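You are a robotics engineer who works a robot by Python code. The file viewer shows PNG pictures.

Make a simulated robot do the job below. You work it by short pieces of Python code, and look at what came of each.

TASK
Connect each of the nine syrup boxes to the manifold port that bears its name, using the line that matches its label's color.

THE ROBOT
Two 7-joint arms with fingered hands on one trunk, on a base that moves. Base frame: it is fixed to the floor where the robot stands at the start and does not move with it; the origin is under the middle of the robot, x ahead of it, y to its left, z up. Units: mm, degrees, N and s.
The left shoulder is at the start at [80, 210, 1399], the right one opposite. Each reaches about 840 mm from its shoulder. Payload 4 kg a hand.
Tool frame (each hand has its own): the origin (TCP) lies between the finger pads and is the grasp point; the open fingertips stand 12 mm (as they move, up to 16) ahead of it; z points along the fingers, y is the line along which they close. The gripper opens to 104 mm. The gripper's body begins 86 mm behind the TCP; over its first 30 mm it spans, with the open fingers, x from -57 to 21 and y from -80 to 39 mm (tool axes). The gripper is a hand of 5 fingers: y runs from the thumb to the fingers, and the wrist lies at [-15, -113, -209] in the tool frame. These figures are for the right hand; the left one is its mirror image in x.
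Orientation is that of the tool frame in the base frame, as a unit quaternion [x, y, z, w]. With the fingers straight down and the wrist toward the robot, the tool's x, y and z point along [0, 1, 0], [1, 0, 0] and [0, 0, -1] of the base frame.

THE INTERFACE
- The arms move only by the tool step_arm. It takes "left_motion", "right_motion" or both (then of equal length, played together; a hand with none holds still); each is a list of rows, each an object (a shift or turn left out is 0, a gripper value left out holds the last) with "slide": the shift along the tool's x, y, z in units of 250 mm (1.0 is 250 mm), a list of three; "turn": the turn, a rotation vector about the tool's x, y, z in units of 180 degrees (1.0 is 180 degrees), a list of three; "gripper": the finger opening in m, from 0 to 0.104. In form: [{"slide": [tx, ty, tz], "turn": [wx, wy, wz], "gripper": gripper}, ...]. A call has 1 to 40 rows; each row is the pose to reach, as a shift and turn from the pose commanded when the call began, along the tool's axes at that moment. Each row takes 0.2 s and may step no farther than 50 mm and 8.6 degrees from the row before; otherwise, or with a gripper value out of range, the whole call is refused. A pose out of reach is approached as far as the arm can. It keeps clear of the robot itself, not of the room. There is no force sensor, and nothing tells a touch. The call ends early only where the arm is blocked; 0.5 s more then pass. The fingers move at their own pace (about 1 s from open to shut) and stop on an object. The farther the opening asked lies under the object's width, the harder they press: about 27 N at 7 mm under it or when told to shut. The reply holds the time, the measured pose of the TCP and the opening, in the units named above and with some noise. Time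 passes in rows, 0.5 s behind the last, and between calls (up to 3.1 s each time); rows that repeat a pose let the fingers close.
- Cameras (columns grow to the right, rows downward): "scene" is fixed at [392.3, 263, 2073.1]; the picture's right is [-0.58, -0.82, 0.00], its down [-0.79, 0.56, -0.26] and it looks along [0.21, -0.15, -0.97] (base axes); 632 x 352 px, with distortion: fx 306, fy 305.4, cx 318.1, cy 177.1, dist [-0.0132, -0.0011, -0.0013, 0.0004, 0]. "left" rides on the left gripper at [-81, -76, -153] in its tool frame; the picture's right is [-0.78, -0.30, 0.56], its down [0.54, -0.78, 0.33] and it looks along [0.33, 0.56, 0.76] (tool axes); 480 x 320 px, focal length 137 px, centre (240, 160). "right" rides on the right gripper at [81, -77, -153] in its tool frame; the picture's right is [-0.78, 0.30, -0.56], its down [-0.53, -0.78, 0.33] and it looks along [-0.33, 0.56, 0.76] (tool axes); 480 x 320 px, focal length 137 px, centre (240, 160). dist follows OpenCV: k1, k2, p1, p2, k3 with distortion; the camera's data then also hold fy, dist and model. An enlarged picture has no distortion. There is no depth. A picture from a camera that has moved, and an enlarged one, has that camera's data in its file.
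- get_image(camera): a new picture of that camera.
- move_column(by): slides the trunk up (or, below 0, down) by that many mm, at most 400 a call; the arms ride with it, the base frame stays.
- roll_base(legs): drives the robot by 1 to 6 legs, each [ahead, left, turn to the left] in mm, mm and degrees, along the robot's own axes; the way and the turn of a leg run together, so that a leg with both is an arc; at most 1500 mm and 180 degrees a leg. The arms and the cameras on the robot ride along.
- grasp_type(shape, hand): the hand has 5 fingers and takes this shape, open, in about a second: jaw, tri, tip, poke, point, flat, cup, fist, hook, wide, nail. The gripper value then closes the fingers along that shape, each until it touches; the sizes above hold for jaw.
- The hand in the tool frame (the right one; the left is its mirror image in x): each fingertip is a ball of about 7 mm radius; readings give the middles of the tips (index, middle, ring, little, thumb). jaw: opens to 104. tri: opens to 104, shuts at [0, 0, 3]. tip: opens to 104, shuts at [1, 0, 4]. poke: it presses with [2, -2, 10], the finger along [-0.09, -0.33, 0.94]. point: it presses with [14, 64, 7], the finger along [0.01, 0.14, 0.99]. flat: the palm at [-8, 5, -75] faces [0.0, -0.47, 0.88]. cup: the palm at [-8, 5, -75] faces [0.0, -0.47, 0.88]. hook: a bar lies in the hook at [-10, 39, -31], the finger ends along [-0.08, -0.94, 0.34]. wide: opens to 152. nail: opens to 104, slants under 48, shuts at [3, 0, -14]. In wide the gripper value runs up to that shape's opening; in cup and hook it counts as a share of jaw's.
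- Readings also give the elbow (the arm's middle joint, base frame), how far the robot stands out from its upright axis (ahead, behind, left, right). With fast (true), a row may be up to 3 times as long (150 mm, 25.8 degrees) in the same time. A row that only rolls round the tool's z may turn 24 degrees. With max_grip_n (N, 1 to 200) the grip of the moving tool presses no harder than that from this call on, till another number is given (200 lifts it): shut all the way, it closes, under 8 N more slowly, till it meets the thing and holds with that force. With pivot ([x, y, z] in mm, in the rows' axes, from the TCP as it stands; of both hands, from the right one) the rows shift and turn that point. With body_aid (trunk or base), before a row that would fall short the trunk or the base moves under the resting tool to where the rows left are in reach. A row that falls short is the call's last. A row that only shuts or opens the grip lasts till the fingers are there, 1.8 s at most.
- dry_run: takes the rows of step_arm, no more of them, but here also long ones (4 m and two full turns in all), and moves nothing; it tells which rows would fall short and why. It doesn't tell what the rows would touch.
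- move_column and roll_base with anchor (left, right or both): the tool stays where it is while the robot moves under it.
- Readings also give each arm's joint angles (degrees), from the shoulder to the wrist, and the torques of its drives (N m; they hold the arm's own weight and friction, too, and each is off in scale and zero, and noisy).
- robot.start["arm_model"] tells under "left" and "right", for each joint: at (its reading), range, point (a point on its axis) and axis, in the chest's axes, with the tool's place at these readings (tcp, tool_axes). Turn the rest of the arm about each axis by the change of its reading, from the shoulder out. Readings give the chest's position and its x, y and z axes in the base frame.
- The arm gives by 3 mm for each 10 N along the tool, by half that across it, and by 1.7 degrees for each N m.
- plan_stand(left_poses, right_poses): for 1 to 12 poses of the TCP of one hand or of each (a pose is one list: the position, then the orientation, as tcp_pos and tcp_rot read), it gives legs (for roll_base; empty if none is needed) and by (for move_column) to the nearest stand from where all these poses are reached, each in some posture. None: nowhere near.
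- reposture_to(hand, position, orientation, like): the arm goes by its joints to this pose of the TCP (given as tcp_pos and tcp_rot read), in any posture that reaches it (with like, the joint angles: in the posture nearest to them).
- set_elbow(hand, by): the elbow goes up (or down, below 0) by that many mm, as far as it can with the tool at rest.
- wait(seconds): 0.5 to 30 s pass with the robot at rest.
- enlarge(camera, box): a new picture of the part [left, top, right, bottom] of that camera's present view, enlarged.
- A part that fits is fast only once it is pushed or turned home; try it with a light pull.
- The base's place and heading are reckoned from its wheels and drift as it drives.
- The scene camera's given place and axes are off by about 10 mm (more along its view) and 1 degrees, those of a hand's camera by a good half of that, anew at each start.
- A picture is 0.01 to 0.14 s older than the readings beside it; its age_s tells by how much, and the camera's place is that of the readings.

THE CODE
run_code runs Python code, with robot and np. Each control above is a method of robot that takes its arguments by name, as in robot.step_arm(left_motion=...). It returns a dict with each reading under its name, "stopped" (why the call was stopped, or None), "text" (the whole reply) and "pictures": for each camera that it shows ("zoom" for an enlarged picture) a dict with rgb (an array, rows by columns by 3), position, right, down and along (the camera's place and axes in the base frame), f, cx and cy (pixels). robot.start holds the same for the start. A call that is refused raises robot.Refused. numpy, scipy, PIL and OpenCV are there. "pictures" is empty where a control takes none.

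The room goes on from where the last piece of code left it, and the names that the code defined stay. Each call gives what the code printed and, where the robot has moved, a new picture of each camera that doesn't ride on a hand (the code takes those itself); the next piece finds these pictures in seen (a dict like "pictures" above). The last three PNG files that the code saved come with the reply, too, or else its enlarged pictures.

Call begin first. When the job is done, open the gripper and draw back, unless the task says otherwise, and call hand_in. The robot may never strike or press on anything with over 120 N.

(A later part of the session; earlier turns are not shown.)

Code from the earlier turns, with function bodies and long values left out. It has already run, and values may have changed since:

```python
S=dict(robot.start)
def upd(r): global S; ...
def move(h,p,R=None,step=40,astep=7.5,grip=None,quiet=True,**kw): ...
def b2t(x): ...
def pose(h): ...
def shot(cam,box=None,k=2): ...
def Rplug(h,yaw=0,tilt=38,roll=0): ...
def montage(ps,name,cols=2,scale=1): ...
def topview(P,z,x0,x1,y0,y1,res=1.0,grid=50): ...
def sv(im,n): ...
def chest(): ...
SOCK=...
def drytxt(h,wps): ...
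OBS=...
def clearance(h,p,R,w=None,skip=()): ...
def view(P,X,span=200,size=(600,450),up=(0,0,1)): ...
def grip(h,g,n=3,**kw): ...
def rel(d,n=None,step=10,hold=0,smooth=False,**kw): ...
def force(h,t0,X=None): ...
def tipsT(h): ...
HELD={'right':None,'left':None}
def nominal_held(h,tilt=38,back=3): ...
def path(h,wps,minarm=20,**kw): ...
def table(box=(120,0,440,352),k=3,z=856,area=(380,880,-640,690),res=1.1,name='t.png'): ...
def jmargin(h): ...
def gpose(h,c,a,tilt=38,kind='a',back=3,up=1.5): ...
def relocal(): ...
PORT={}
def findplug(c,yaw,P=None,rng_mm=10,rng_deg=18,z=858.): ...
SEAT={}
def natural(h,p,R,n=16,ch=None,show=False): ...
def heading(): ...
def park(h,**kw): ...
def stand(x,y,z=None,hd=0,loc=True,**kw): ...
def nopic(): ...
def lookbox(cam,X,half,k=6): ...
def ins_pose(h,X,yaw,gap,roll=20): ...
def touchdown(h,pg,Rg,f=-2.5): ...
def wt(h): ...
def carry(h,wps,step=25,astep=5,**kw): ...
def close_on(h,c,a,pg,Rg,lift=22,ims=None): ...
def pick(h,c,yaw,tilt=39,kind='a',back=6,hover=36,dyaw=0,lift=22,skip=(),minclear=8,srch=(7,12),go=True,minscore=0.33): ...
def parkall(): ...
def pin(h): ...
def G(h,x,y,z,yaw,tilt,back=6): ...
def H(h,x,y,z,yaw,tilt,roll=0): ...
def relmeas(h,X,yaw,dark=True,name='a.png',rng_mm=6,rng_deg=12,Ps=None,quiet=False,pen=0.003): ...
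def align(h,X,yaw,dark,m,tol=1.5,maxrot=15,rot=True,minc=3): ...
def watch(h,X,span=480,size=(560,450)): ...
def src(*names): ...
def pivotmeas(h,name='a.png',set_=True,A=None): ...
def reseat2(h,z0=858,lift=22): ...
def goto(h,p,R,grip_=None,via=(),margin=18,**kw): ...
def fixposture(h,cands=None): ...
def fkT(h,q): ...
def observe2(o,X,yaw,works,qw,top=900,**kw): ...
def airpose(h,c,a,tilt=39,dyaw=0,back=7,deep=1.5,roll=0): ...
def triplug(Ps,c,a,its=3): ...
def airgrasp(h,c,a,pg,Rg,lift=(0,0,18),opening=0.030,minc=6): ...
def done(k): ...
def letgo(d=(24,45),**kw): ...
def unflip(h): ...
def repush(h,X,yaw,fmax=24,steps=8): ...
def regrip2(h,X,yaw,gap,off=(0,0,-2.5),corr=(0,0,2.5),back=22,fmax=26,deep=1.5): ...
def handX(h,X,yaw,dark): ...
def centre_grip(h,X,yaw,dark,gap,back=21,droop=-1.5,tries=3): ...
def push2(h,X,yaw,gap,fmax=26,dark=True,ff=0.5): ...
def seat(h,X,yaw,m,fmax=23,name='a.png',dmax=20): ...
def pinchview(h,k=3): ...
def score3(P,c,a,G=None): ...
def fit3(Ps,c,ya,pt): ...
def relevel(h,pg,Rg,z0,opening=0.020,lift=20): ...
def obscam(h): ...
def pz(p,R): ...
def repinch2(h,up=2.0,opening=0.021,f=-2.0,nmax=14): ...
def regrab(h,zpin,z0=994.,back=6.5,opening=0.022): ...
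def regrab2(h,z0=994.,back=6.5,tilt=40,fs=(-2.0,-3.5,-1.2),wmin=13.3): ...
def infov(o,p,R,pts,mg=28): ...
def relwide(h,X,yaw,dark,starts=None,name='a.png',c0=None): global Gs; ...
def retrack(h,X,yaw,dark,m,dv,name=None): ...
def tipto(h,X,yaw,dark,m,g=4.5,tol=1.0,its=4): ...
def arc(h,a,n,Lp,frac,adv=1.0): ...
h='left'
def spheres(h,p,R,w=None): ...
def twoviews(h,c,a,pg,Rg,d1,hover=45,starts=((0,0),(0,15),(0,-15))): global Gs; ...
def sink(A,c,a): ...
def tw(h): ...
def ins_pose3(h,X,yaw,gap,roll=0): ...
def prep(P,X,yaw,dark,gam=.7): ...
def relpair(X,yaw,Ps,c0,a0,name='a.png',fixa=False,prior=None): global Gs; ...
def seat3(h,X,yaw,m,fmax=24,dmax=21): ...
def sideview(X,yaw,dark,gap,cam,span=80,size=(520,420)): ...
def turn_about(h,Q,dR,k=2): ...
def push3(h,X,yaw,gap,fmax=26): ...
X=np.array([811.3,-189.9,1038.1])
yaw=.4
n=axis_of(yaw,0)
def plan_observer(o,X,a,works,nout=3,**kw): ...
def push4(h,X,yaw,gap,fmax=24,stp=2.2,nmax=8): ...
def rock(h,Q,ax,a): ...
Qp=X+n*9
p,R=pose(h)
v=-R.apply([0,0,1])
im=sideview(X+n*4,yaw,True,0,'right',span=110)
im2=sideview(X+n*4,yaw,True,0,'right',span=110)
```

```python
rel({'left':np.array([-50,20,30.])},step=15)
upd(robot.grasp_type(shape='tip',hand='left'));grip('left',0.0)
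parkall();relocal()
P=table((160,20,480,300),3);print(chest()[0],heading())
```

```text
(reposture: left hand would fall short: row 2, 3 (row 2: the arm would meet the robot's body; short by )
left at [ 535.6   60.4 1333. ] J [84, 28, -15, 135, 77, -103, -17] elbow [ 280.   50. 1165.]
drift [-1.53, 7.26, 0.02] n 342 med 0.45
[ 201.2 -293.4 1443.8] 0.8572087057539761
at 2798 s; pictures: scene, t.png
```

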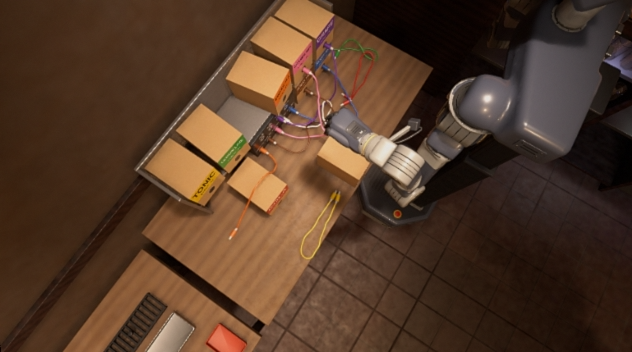

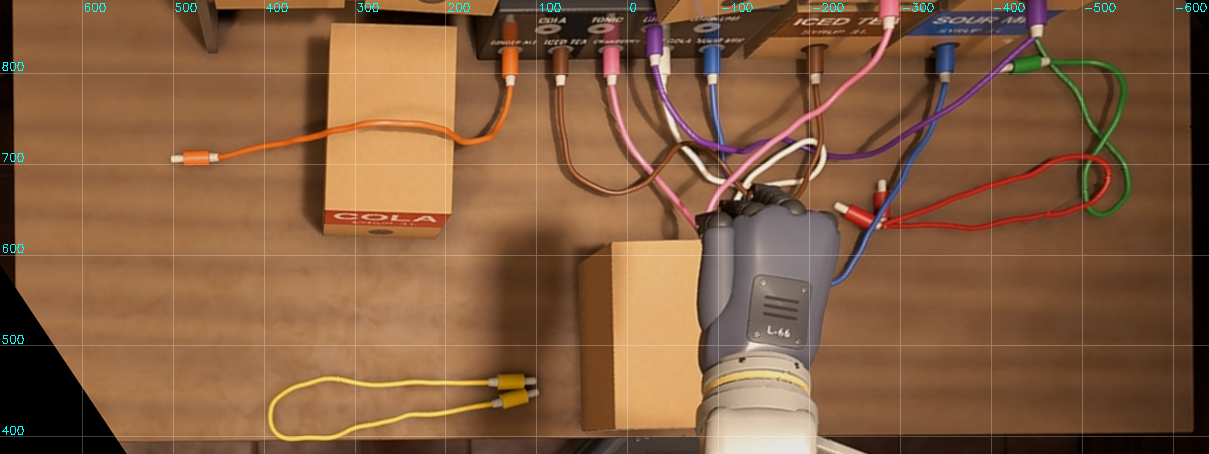

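```python
P=lookbox('scene',np.array([700,-420,858.]),230)
sv(topview(P,856,540,920,-620,-200,.45,50),'a.png')
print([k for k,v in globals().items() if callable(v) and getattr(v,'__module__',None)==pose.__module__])
```

```text
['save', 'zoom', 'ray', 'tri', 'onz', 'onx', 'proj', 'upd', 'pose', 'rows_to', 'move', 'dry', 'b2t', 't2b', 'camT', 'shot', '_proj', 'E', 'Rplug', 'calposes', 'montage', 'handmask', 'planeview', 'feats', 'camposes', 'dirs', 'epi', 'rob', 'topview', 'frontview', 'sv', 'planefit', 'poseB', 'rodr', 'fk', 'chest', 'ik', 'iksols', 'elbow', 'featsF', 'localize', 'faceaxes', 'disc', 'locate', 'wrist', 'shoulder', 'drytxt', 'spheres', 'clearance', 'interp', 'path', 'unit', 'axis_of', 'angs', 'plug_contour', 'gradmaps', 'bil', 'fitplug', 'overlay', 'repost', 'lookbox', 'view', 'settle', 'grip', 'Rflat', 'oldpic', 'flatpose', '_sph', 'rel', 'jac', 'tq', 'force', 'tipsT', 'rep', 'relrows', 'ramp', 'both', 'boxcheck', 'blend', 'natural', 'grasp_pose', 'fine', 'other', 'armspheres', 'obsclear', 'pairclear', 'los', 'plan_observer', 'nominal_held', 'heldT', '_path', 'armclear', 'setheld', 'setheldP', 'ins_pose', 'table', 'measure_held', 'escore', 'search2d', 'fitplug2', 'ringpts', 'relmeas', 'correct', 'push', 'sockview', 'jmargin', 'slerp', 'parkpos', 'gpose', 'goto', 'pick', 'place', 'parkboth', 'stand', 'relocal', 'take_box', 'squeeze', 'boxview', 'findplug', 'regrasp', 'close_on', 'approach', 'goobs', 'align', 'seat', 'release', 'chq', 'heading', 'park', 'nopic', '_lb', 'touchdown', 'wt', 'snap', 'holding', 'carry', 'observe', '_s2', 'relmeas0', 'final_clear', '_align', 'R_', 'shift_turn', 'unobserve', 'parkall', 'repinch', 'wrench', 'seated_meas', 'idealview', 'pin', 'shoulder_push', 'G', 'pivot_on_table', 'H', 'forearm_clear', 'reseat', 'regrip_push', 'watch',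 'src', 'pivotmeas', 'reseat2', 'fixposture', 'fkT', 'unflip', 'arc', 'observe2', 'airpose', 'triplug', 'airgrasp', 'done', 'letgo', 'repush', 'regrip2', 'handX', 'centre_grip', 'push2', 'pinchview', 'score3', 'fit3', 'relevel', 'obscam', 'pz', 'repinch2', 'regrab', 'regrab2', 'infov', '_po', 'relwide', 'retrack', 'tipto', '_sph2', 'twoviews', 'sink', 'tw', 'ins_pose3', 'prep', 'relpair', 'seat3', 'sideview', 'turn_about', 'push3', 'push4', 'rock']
at 2798 s; pictures: a.png
```

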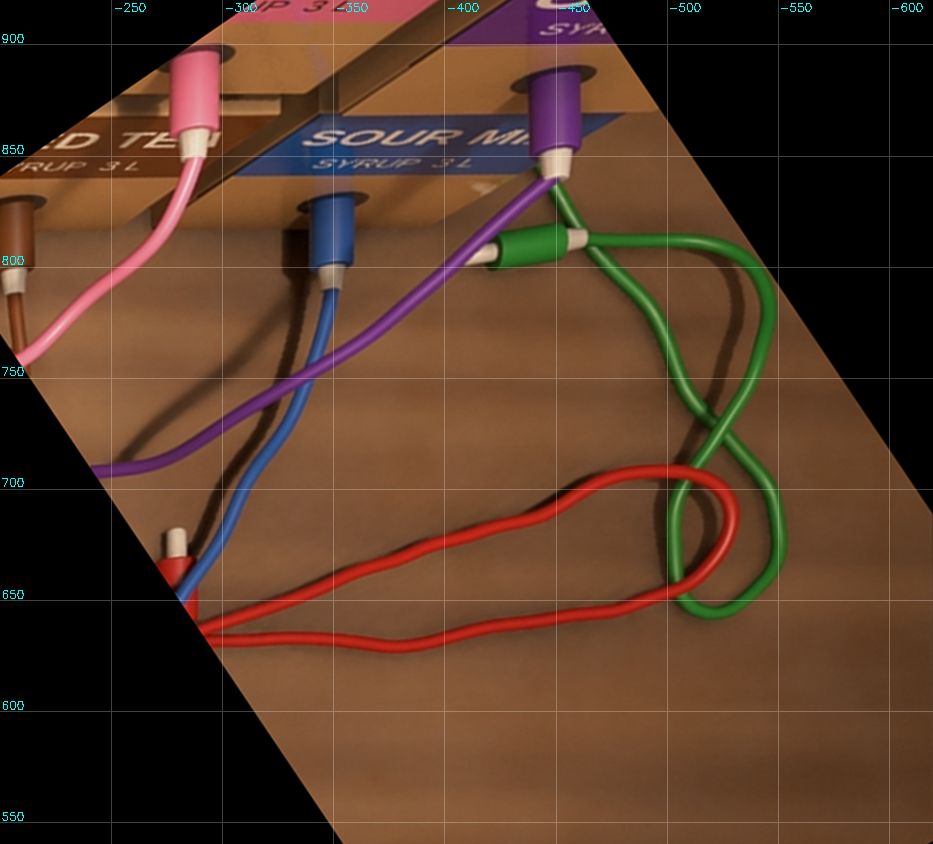

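```python
h='right'
c=np.array([645.,-468,854]);pg,Rg=G(h,*c,101,30,back=0)
print(clearance(h,pg,Rg,26,('table',)),natural(h,pg,Rg))
goto(h,pg+[0,0,130],Rg,grip_=0.026)
path(h,[(pg+[0,0,40],Rg)],quiet=True,step=20)
A=lookbox(h,c,70);sv(topview(A,854,590,720,-530,-400,.25,20),'a.png');print(pose(h)[0],S['right_joint angles'],tipsT(h) if 0 else '')
```

```text
(np.float64(143.7), 'sideR', 3) [ 49.3   7.4 -33.3  58.2  57.5 -52.5 -47.2]
[ 646.8 -469.5  901.4] [65.8, 5.5, -48.5, 69.2, 53.2, -58.3, -39.8]
at 2803 s; pictures: scene, a.png
```

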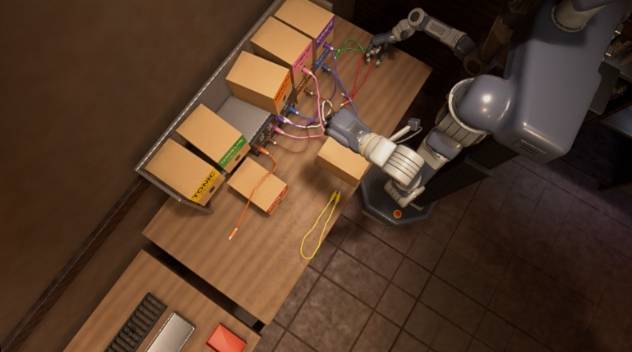

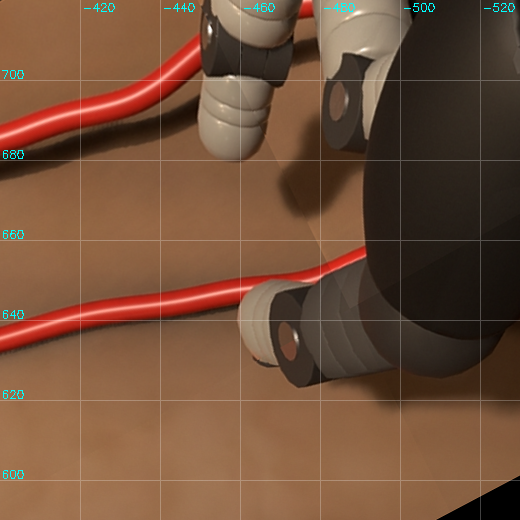

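```python
c=np.array([647.,-466,856]);pg,Rg=G(h,*c,100,30,back=0)
move(h,pg+[0,0,22],Rg,step=12,astep=5)
print(touchdown(h,pg,Rg))
grip(h,0.018,1);grip(h,0.0,6,max_grip_n=8);print(wt(h))
rel({h:[0,0,20]},step=6,hold=1);print(wt(h))
pinchview(h)
```

```text
(np.float64(-5.109401343781615), array([-0.5, -0.3,  1.5]))
w 0.4 tips [[2.4, 4.3, 3.9], [2.1, -9.9, 4.7]]
w 0.4 tips [[0.6, 6.0, 5.3], [0.7, -8.0, 4.9]]
at 2812 s; pictures: scene, 3223_zoom.png
```

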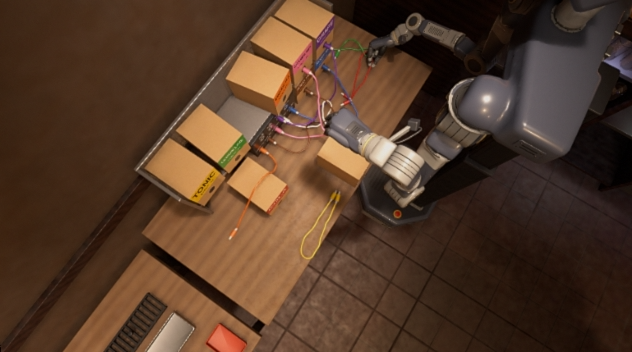

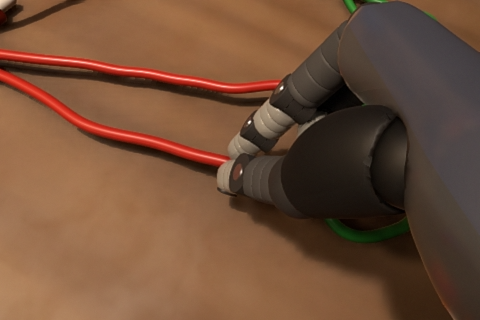

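```python
rel({h:[0,0,25]},step=6,hold=1);print(wt(h))
p=pose(h)[0];montage([view(lookbox(h,p+[0,20,-15],70),p+[0,20,-15],150,(500,500)),view(lookbox('scene',p,80),p,200,(500,500))],'a.png',2)
```

```text
w 0.4 tips [[0.6, 6.0, 5.3], [0.7, -8.0, 4.9]]
at 2813 s; pictures: scene, a.png
```

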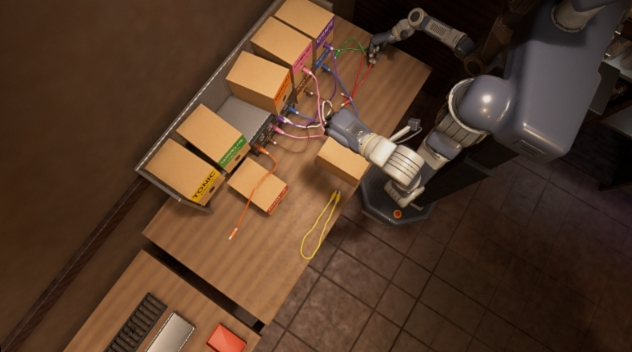

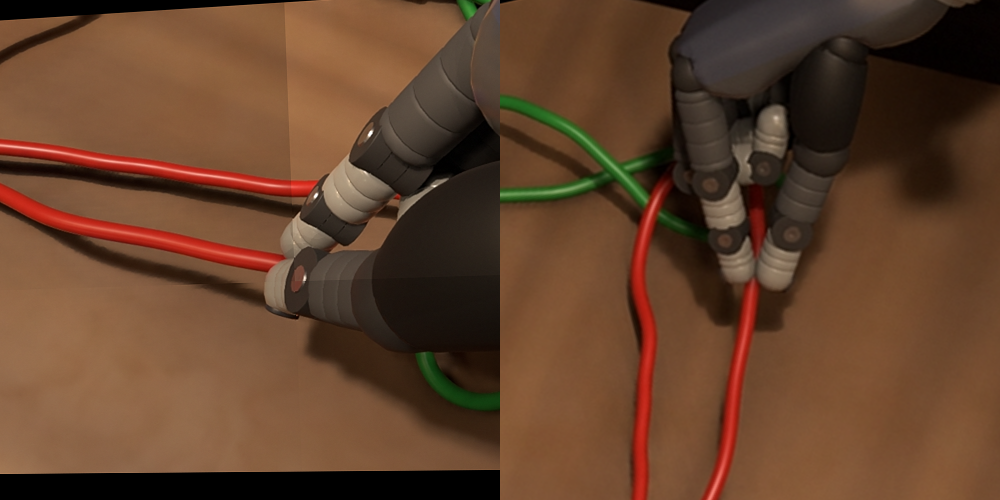

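```python
p,R=pose(h)
path(h,[(np.array([600,-520,915.]),R),(np.array([560,-575,925.]),R)],step=12,quiet=True)
print(wt(h));P=table((160,0,480,280),3,area=(380,900,-660,100),res=.8)
```

```text
w 0.4 tips [[0.6, 6.0, 5.3], [0.7, -8.0, 4.9]]
at 2816 s; pictures: scene, t.png
```

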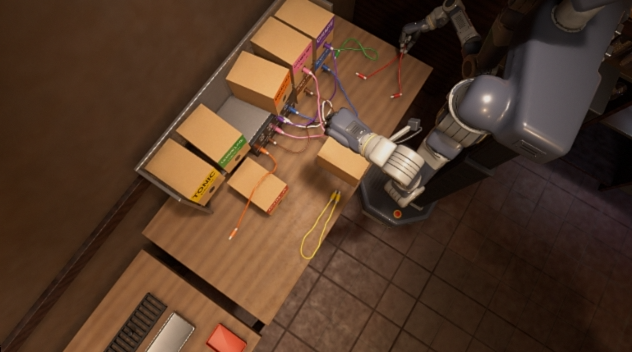

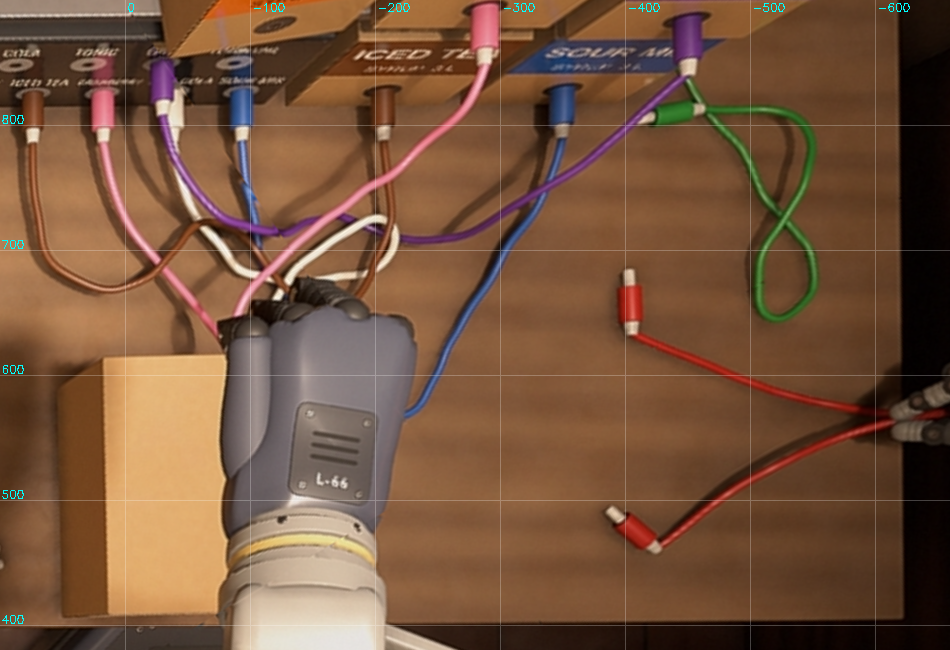

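```python
p,R=pose(h)
path(h,[(np.array([560,-520,1020.]),R),(np.array([570,-470,1130.]),R),(np.array([570,-450,1250.]),R)],step=14,quiet=True)
print(wt(h),S['right_joint angles'])
p=pose(h)[0];montage([view(lookbox('scene',p-[0,0,180],330),p-[0,0,180],600,(600,600)),shot('left').rgb],'a.png',2)
```

```text
w 0.4 tips [[0.6, 6.0, 5.3], [0.7, -8.0, 4.9]] [67.6, 26.7, -47.7, 130.7, 60.9, -102.4, 23.1]
at 2826 s; pictures: scene, a.png
```

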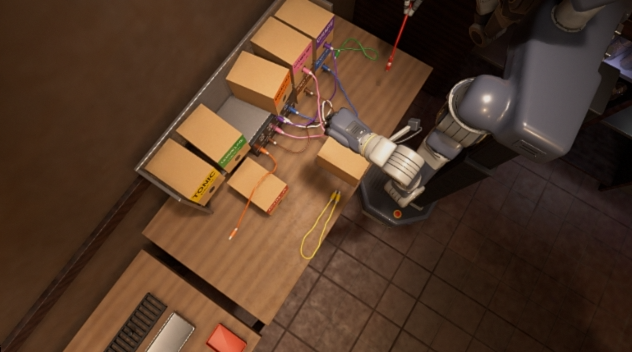

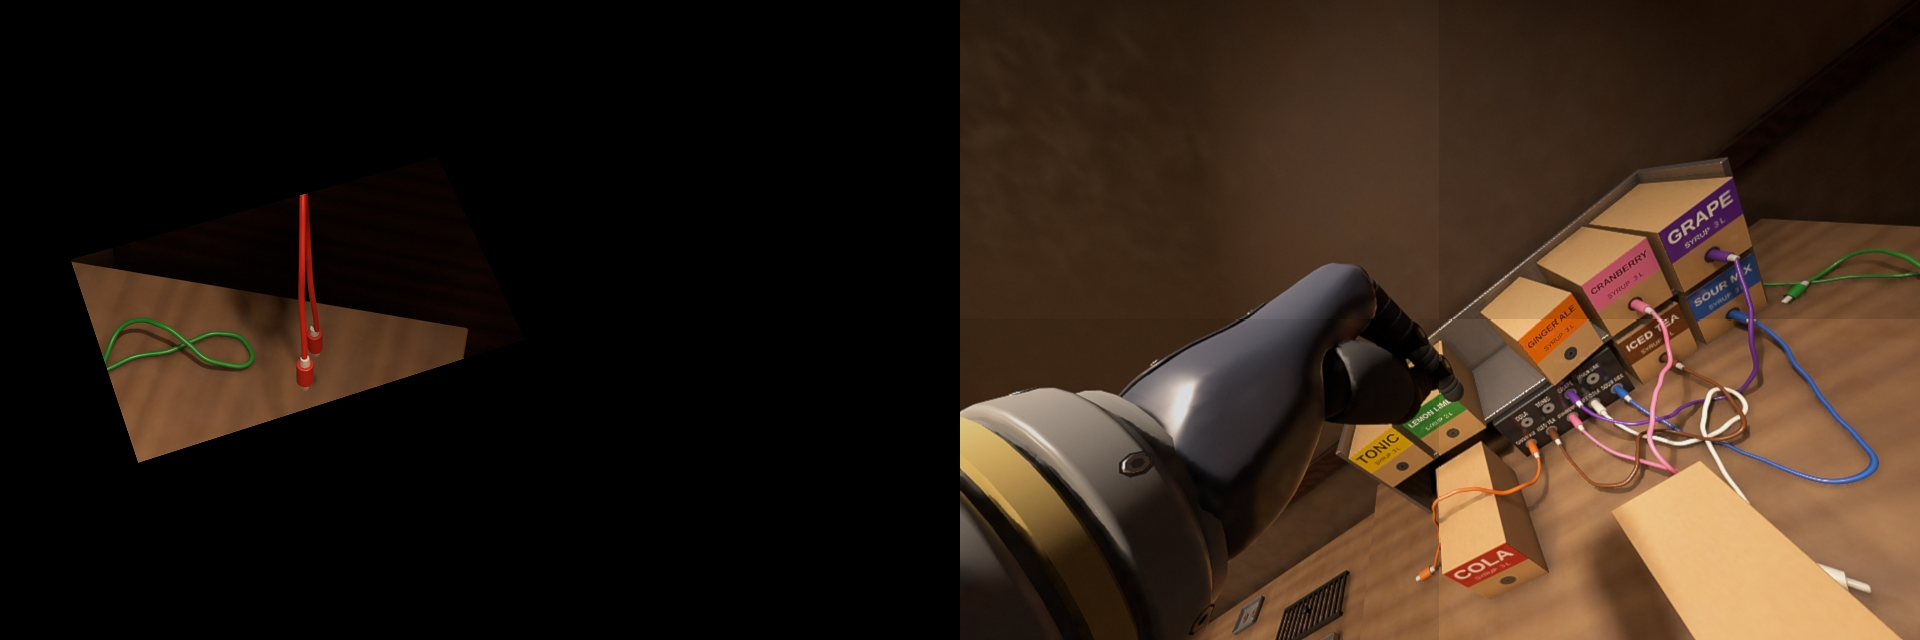

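```python
P=seen['scene'];Ps=shot('scene')
for uv in [(388,68),(391,58)]:
    o,d=Ps.ray(*[x*Ps.rgb.shape[1]/632 for x in uv]);print([ (z,(o+d*(z-o[2])/d[2]).round()[:2].tolist()) for z in (900,950,1000)])
R2=Rplug(h,70,50,0)
path(h,[(np.array([570,-430,1345.]),R2)],step=14,astep=4,quiet=True);print(wt(h),S['right_joint angles'],pose(h)[0]);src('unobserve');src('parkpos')
```

```text
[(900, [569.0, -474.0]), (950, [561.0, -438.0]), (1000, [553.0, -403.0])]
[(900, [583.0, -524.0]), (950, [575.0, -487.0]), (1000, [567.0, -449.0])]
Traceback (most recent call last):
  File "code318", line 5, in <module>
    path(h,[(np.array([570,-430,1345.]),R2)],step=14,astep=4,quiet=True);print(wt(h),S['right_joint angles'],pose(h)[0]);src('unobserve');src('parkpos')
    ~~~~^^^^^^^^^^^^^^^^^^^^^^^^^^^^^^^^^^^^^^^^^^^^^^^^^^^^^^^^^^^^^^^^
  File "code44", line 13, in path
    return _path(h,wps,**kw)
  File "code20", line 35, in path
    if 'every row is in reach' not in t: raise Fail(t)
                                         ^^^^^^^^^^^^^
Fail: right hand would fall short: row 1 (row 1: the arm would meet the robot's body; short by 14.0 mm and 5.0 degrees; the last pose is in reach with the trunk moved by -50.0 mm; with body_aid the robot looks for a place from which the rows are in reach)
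at 2832 s; pictures: scene, 3250_zoom.png, 3251_zoom.png, 3252_zoom.png
```

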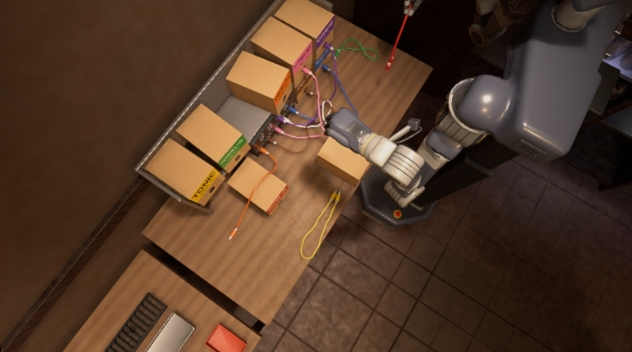

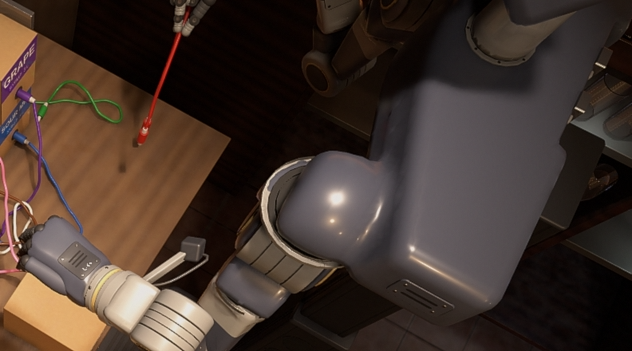

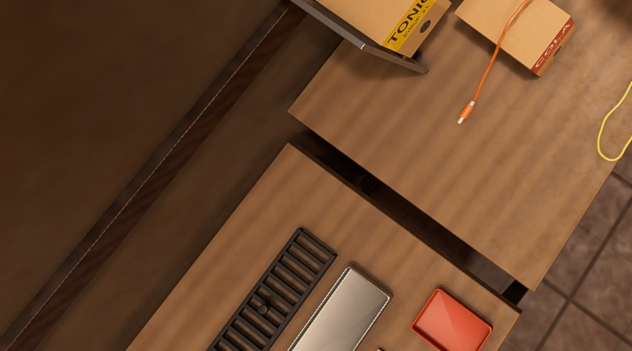

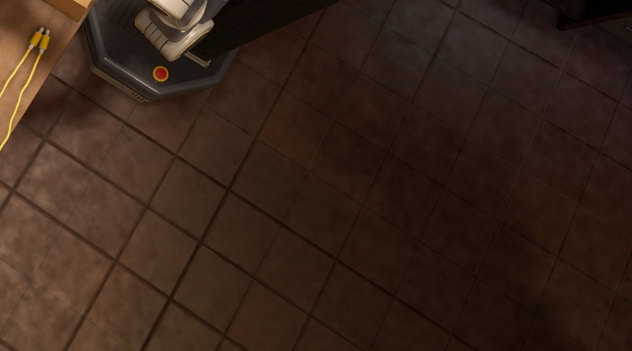

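```python
upd(robot.move_column(by=105));print(chest()[0],pose(h)[0],wt(h))
stand(170,330,None,0,loc=False);print(pose(h)[0],wt(h))
upd(robot.wait(seconds=2));nopic()
```

```text
[ 202.2 -292.5 1463.6] [ 571.7 -450.3 1270.9] w 0.4 tips [[0.6, 6.0, 5.3], [0.7, -8.0, 4.9]]
chest [ 166.3  320.  1463.8] heading 1.6
[ 537.6  162.1 1270.1] w 0.4 tips [[0.6, 6.0, 5.3], [0.7, -8.0, 4.9]]
at 2844 s; pictures: scene, n.png
```

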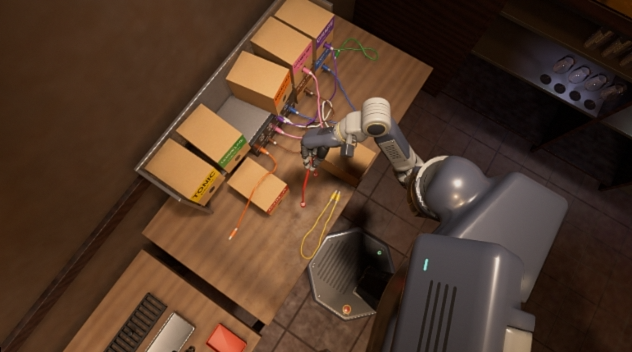

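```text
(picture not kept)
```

```python
relocal();p,R=pose(h)
path(h,[(np.array([545,170,1165.]),R)],step=14,quiet=True)
upd(robot.wait(seconds=1))
path(h,[(np.array([545,230,1100.]),R),(np.array([545,330,1020.]),R),(np.array([545,420,940.]),R)],step=14,quiet=True)
print(wt(h),S['right_joint angles'],pose(h)[0]);P=table((160,70,480,350),3,area=(380,900,-100,690),res=.8)
```

```text
drift [1.8, -4.92, 0.4] n 89 med 0.44
w 0.4 tips [[0.6, 6.0, 5.3], [0.7, -8.0, 4.9]] [71.2, -34.6, -61.5, 79.4, 17.3, -38.9, -31.2] [543.9 420.8 938.9]
at 2864 s; pictures: scene, t.png
```

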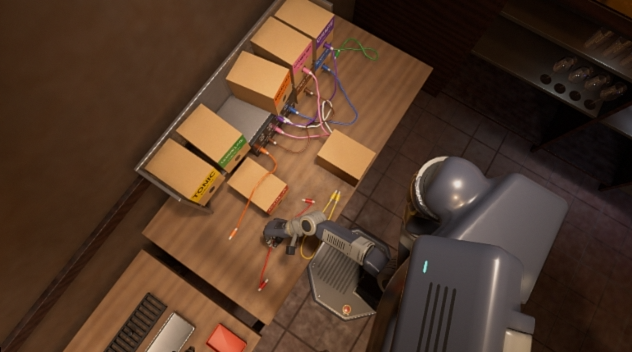

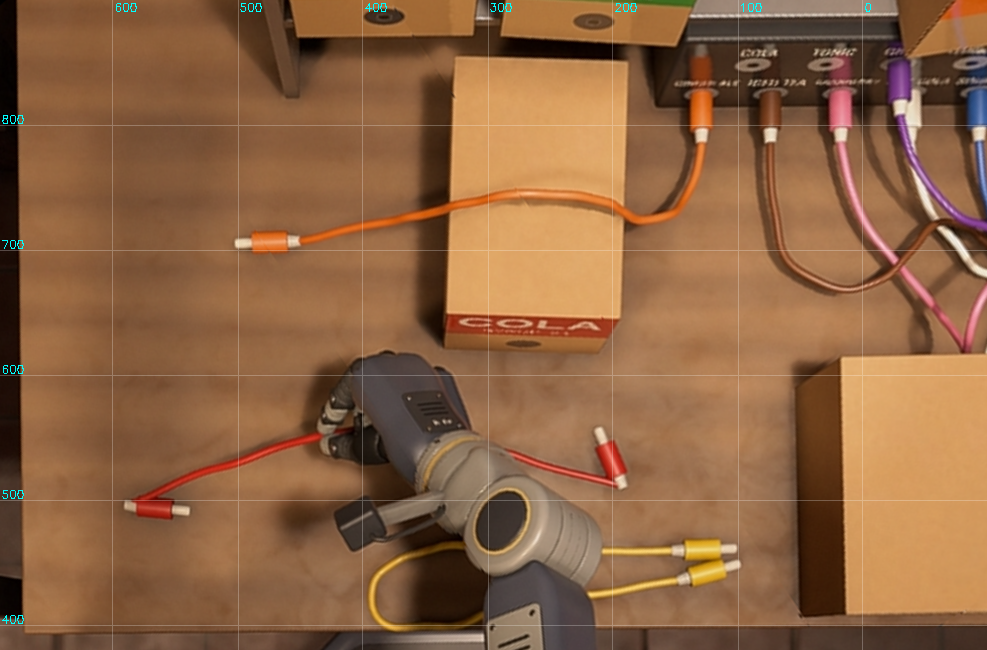

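```python
p,R=pose(h)
path(h,[(np.array([548,400,885.]),R),(np.array([550,385,866.]),R)],step=10,quiet=True,skip=('table',))
grip(h,0.026,3,max_grip_n=200);rel({h:[0,-10,40]},step=10);
goto(h,[560,230,1120],Rplug(h,40,39),via=[(np.array([545,350,1050.]),R)])
P=table((160,70,480,350),3,area=(380,900,-100,690),res=.8)
```

```text
at 2883 s; pictures: scene, t.png
```

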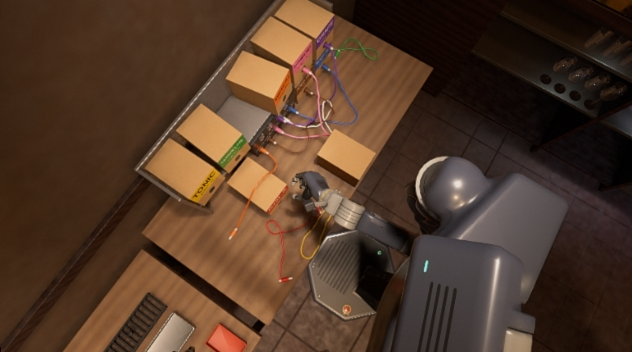

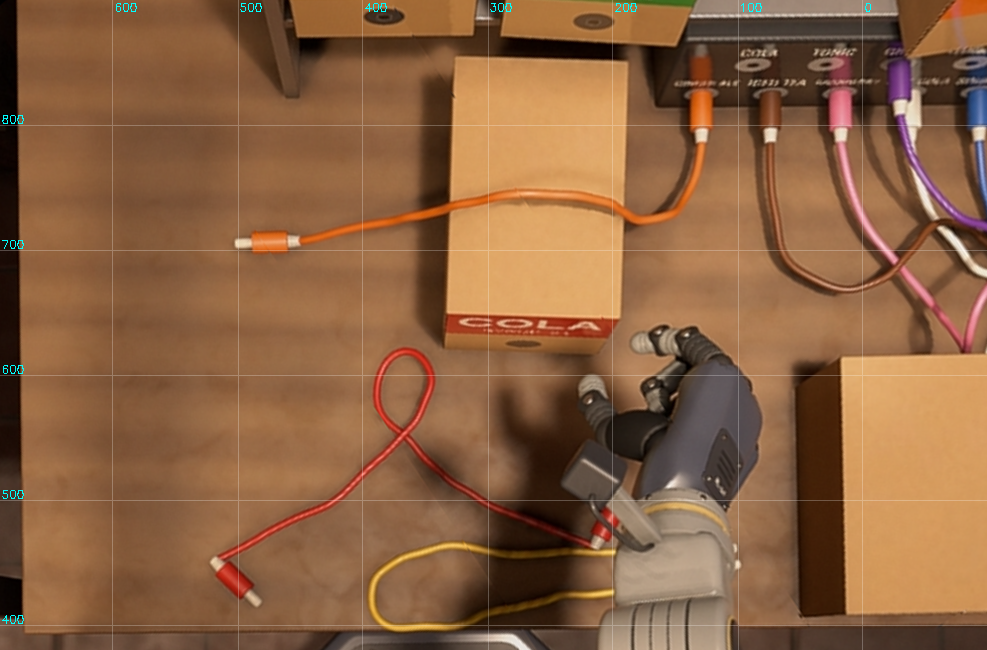

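```python
keep=dict(HELD)
for hh in('right','left'):
    HELD[hh]=nominal_held(hh,39,6)
    for nm,(X_,y_) in (('port',(PORT['cola'],.6)),('box',SOCK['cola'])):
        print(hh,nm,[(r,)+tuple(clearance(hh,*ins_pose(hh,X_,y_,-14,r),12)[:2]) for r in(-20,-10,0,10,20,30,40)])
print(OBS)
```

```text
right port [(-20, np.float64(-3.2), 'cola'), (-10, np.float64(14.6), 'lower'), (0, np.float64(14.6), 'lower'), (10, np.float64(14.6), 'lower'), (20, np.float64(14.6), 'lower'), (30, np.float64(14.6), 'lower'), (40, np.float64(12.7), 'ginger')]
right box [(-20, np.float64(12.2), 'cola'), (-10, np.float64(12.2), 'cola'), (0, np.float64(12.2), 'cola'), (10, np.float64(12.2), 'cola'), (20, np.float64(12.2), 'cola'), (30, np.float64(12.2), 'cola'), (40, np.float64(12.3), 'cola')]
left port [(-20, np.float64(9.2), 'ginger'), (-10, np.float64(9.4), 'ginger'), (0, np.float64(9.7), 'ginger'), (10, np.float64(14.8), 'lower'), (20, np.float64(14.8), 'lower'), (30, np.float64(14.8), 'lower'), (40, np.float64(14.8), 'lower')]
left box [(-20, np.float64(9.6), 'diet'), (-10, np.float64(11.5), 'cola'), (0, np.float64(11.5), 'cola'), (10, np.float64(11.5), 'cola'), (20, np.float64(11.6), 'cola'), (30, np.float64(11.6), 'cola'), (40, np.float64(11.6), 'cola')]
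{'table': ([400, -620, 820], [1020, 675, 850]), 'lower': ([816, -400, 850], [1020, 170, 985]), 'shelf': ([820, -410, 992], [1020, 460, 1006]), 'sideL': ([820, 445, 850], [1020, 460, 1160]), 'sideR': ([820, -415, 850], [1020, -398, 1160]), 'back': ([1000, -415, 850], [1030, 460, 1160]), 'cola': ([618, 205, 850], [807, 337, 982]), 'diet': ([406, -75, 850], [595, 53, 982]), 'table2': ([400, 700, 820], [1020, 2000, 850]), 'grape': ([810, -391, 1005], [1000, -264, 1139]), 'cran': ([810, -253, 1005], [1000, -127, 1139]), 'ginger': ([796, -50, 1005], [1000, 40, 1139]), 'ginger2': ([806, -111, 1005], [1000, -50, 1139]), 'lemon': ([804, 173, 1005], [1000, 305, 1139]), 'tonic': ([811, 315, 1005], [1000, 442, 1139])}
at 2883 s; pictures: none, as the robot has not moved
```

```python
HELD.update(keep)
goto(h,[520,60,1200],Rplug(h,20,39));stand(175,340,1385,0)
c,yw=findplug([484,203],-25,rng_mm=12,rng_deg=25)
pg,Rg=G(h,c[0],c[1],858,yw,39);print(natural(h,pg,Rg))
goto(h,pg+[0,0,170],Rg)
c,a=pick(h,c,yw,go=False)
```

```text
drift [1.11, -2.21, -0.17] n 284 med 0.37
chest [ 172.9  341.2 1385.7] heading 1.1
found [482.5 204.6 858. ] yaw -28.5 score 0.59
[  -6.5   47.3 -123.9   70.1   54.  -103.4 -123.4]
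Traceback (most recent call last):
  File "code323", line 6, in <module>
    c,a=pick(h,c,yw,go=False)
        ~~~~^^^^^^^^^^^^^^^^^
  File "code96", line 19, in pick
    if 'every row' not in t: raise Fail(t)
                             ^^^^^^^^^^^^^
Fail: right hand would fall short: row 1 (row 1: the arm would meet the robot's body; short by 28.0 mm and 0.0 degrees; another posture of the arm reaches the last pose; with body_aid the robot looks for a place from which the rows are in reach)
at 2902 s; pictures: scene, 3290_zoom.png, 3291_zoom.png, 3292_zoom.png
```

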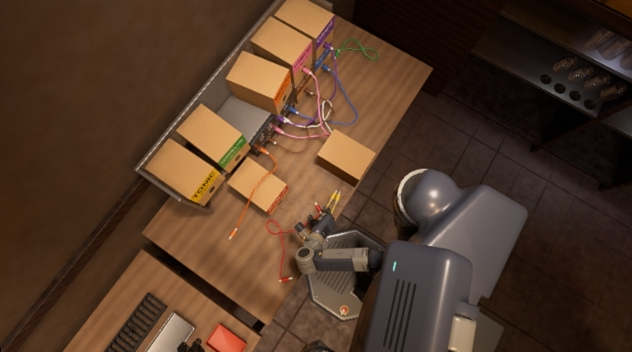

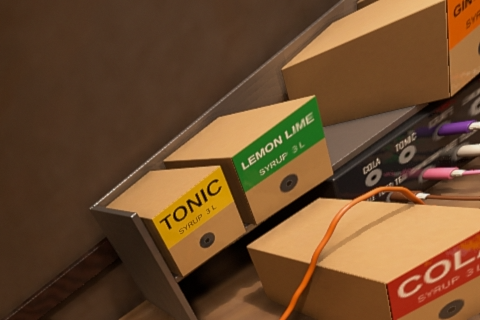

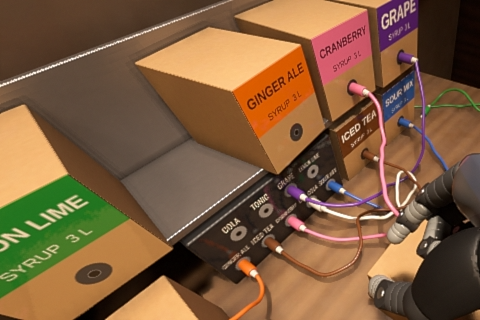

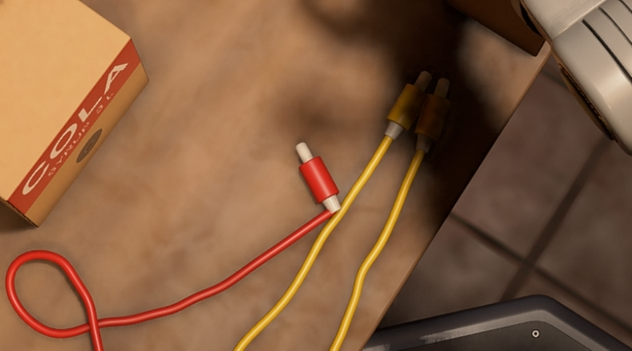

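```python
rel({h:[0,0,60]},step=20)
stand(60,340,None,0,loc=False,anchor='right');print(pose(h)[0],S['right_joint angles'])
c,a=pick(h,c,yw,go=False)
```

```text
chest [  61.2  341.3 1384.9] heading 1.1
[479.2 224.7 957.1] [90.4, -33.7, -102.9, 72.4, -83.8, -92.8, 155.4]
plug [481.8 205.8 860. ] yaw -28.4 score 0.54
at 2912 s; pictures: scene, a.png
```

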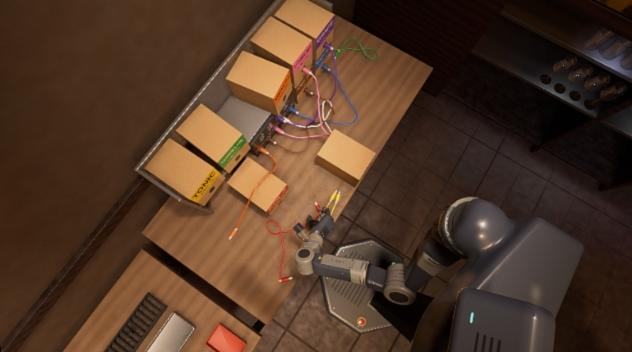

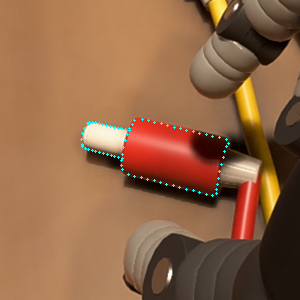

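```python
pg,Rg=G(h,c[0],c[1],858,-28.4,39)
print(S['right_joint angles'],jmargin(h));print(natural(h,pg,Rg,show=True))
print([j['range'] for j in robot.start['arm_model']['right']['joints']] if 'joints' in robot.start['arm_model']['right'] else robot.start['arm_model']['right'])
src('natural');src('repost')
```

```text
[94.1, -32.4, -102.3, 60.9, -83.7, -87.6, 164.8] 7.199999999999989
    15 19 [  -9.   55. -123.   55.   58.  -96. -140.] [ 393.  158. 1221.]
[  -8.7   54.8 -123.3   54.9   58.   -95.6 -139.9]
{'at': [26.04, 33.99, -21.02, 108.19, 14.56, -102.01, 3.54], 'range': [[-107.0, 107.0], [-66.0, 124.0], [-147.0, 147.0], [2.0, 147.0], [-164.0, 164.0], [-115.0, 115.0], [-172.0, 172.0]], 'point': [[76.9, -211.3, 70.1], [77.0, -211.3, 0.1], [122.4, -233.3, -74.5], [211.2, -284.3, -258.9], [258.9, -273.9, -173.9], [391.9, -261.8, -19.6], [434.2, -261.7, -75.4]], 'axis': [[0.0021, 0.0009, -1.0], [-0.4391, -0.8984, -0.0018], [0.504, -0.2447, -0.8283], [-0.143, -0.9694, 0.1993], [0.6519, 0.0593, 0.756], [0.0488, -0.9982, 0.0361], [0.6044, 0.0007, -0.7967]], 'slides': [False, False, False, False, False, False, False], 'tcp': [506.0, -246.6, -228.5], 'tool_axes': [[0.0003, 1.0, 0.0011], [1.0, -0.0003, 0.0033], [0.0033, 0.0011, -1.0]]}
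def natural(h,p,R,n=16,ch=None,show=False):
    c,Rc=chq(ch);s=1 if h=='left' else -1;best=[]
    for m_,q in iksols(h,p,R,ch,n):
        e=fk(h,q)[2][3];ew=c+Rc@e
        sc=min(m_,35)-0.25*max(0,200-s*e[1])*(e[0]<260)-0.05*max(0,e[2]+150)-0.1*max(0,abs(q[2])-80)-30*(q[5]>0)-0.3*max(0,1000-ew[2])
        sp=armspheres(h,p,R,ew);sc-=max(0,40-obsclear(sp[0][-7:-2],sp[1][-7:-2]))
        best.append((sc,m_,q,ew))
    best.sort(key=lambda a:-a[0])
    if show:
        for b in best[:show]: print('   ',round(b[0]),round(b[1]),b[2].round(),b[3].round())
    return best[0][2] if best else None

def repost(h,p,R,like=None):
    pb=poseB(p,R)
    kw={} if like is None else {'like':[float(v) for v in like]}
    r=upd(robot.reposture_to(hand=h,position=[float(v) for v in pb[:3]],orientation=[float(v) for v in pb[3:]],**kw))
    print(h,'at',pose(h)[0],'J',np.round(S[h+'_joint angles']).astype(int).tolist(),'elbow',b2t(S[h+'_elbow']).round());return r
at 2912 s; pictures: none, as the robot has not moved
```

```python
rel({h:[0,0,200]},step=25);grip(h,0.0)
park('right',fw=340,side=340);stand(130,20,1385,0);h='left'
pg,Rg=G(h,c[0],c[1],858,-28.4,39);print(natural(h,pg,Rg,show=2))
goto(h,pg+[0,0,200],Rg,grip_=0.034)
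c,a=pick(h,c,-28.4,go=False);print(S['left_joint angles'],jmargin(h))
```

```text
right at [ 476.5  227.1 1128.9] J [-4, 100, -122, 93, 93, -109, -134] elbow [ 440.  144. 1446.]
  (reposture: right hand would fall short: row 2, 3 (row 2: the arm would meet the robot's body; short b )
right at [ 409.1    8.1 1274.6] J [-46, -67, 105, 136, 98, -52, -14] elbow [ -53.  -58. 1261.]
right at [ 407.5    9.8 1274.2] J [-46, -66, 105, 136, 98, -52, -14] elbow [ -58.  -56. 1260.]
drift [-2.73, 3.19, 0.17] n 341 med 0.30
chest [ 132.1   20.6 1385. ] heading 1.2
    31 31 [-18. -31.  -5.  93. -66. -38. 141.] [  40.  281. 1139.]
    28 32 [ 10. -34. -14.  93. -70. -24. 130.] [  25.  200. 1147.]
[-17.5 -31.4  -5.1  93.1 -65.6 -37.9 141. ]
  (reposture: left hand would fall short: row 1, 2 (row 1: the arm would meet the robot's body; short by )
left at [ 474.8  210.8 1063.1] J [17, -44, -24, 134, -39, -46, 82] elbow [  -3.  166. 1180.]
plug [484.5 202.8 860. ] yaw -27.7 score 0.55
[24.7, -42.6, -18.6, 101.7, -64.9, -17.0, 113.3] 23.4
at 2953 s; pictures: scene, a.png
```

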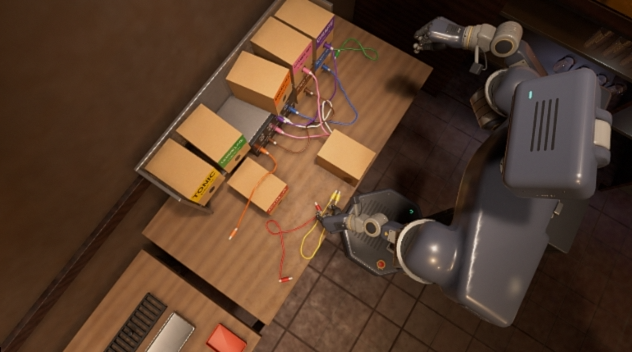

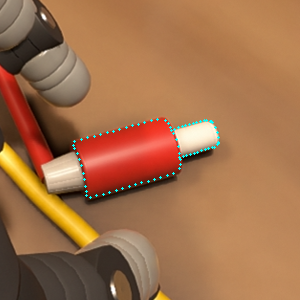

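```python
try: unflip('right')
except Exception as e: print('unflip',e)
print(S['right_joint angles'])
grip(h,0.027,2)
pg,Rg=gpose(h,c,a,39,'a',5)
close_on(h,c+[0,0,1],a,pg,Rg,22)
```

```text
[ 655. -152. 1080.] (np.float64(120.3), 'cran', 3)
right at [ 655.7 -152.5 1078.8] J [22, 11, -11, 105, 30, -70, -1] elbow [ 249. -209. 1088.]
[22.2, 11.3, -11.1, 105.4, 30.2, -70.3, -1.3]
STOPPED: stopped in row 2 (left hand): the arm was blocked (arm near the robot's body); the commanded pose is now the measured one
touch F -6.5 err [1.7 0.2 0.1] w 20.6 w 15.1 tips [[-0.8, 12.3, 3.0], [-0.7, -13.3, 3.4]]
at 2980 s; pictures: scene, a.png
```

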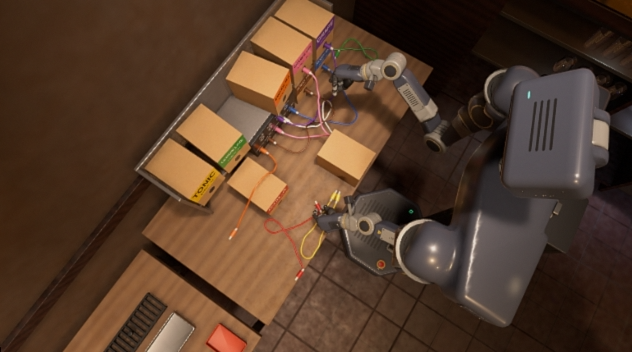

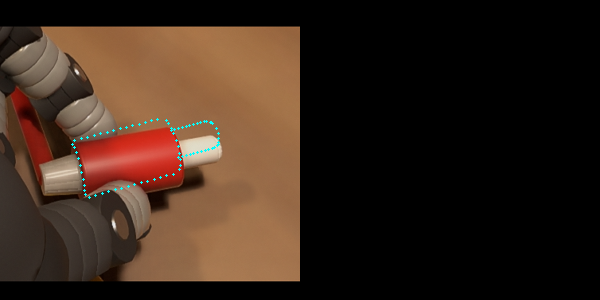

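```python
print(pose(h)[0],S['left_joint angles'],b2t(S['left_elbow']))
p,R=pose(h)
for q in ([p[0]+30,p[1]-8,p[2]+15],):
    print(drytxt(h,[(np.array(q),R)]))
rel({h:[30,-8,15]},step=6,hold=1);print(pose(h)[0],wt(h))
P=table((160,70,480,350),3,area=(330,900,-100,690),res=.8)
```

```text
[479.  207.  879.6] [23.6, -37.6, -18.6, 97.2, -65.9, -18.6, 117.2] [  24.4  153.8 1157.3]
every row is in reach
[508.4 198.4 895. ] w 15.4 tips [[-0.8, 12.3, 3.0], [-0.7, -13.3, 3.4]]
at 2988 s; pictures: scene, t.png
```

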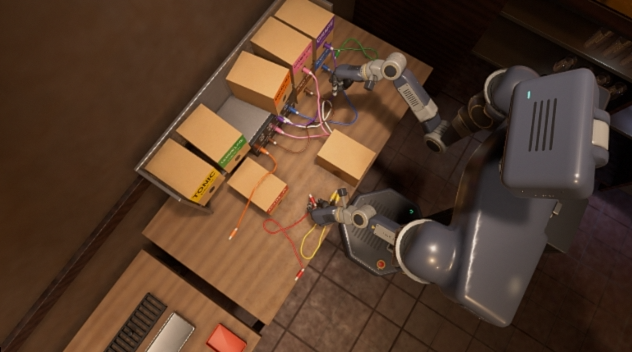

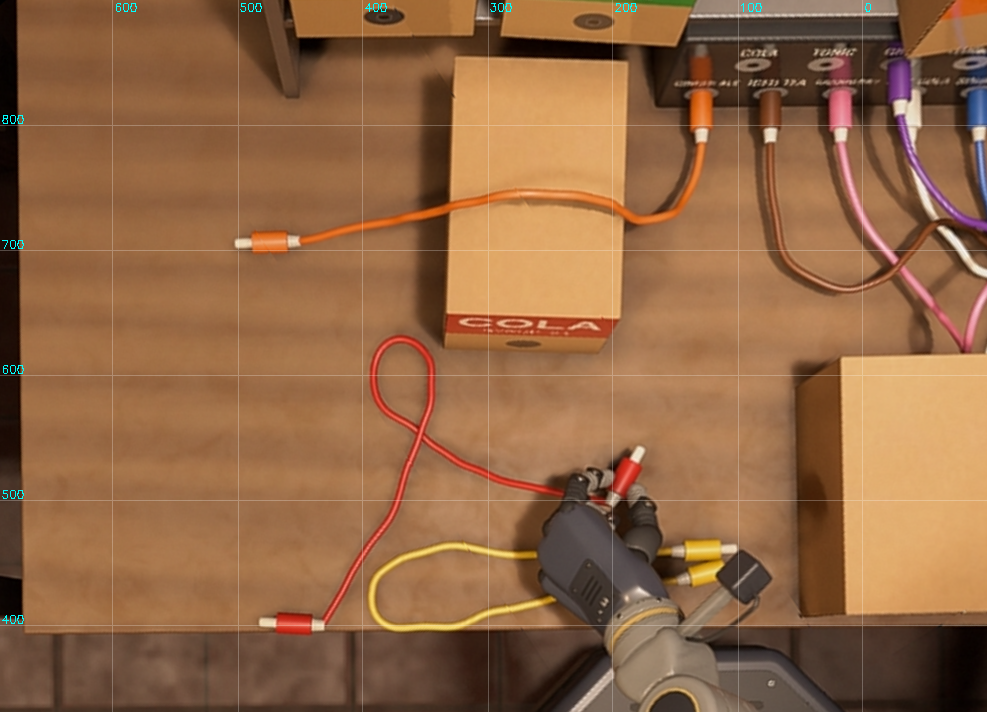

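```python
carry(h,[H(h,560,165,895,-22,39,0),H(h,610,135,915,-12,39,8)],step=14)
P=table((160,70,480,350),3,area=(330,900,-100,690),res=.8)
```

```text
carried, w [14.4, 14.7] J [36, 2, -72, 85, -42, -72, 138]
at 2998 s; pictures: scene, t.png
```

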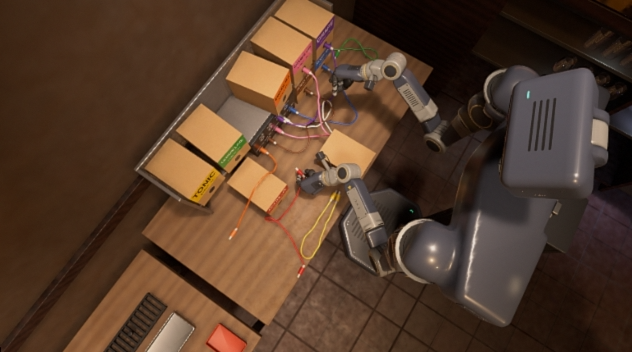

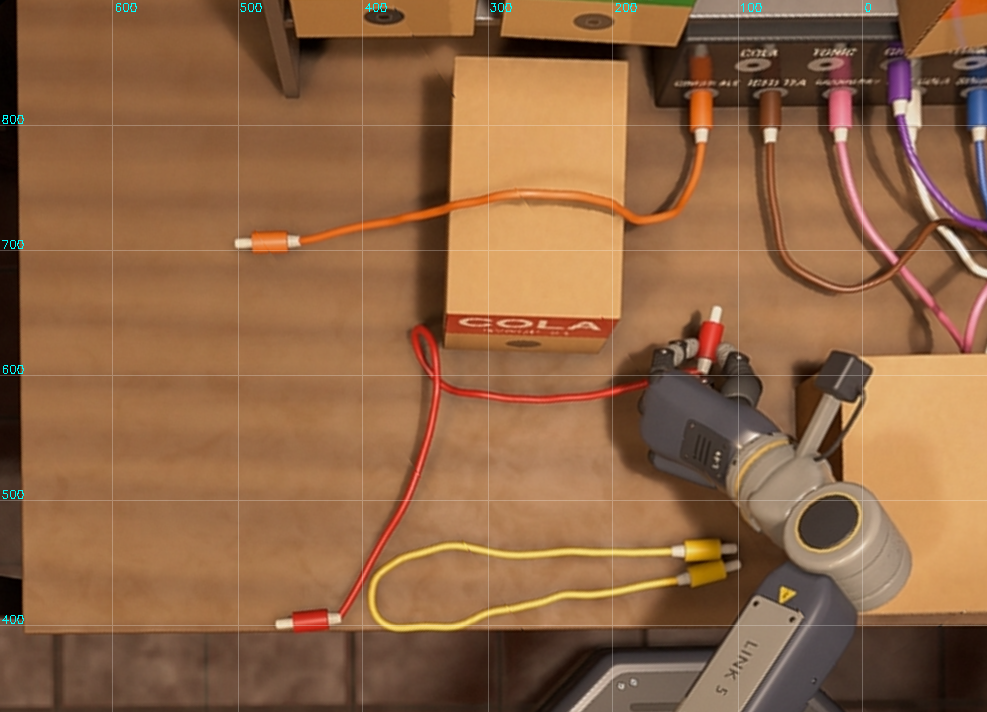

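```python
carry(h,[H(h,635,95,945,-8,39,15),H(h,680,95,965,-3,39,22)],step=12)
P=table((160,70,480,350),3,area=(330,900,-100,690),res=.8);print(wt(h))
```

```text
carried, w [14.7, 14.7] J [12, 27, -60, 80, -12, -84, 153]
w 14.7 tips [[-0.8, 12.3, 3.0], [-1.7, -12.0, 1.6]]
at 3008 s; pictures: scene, t.png
```

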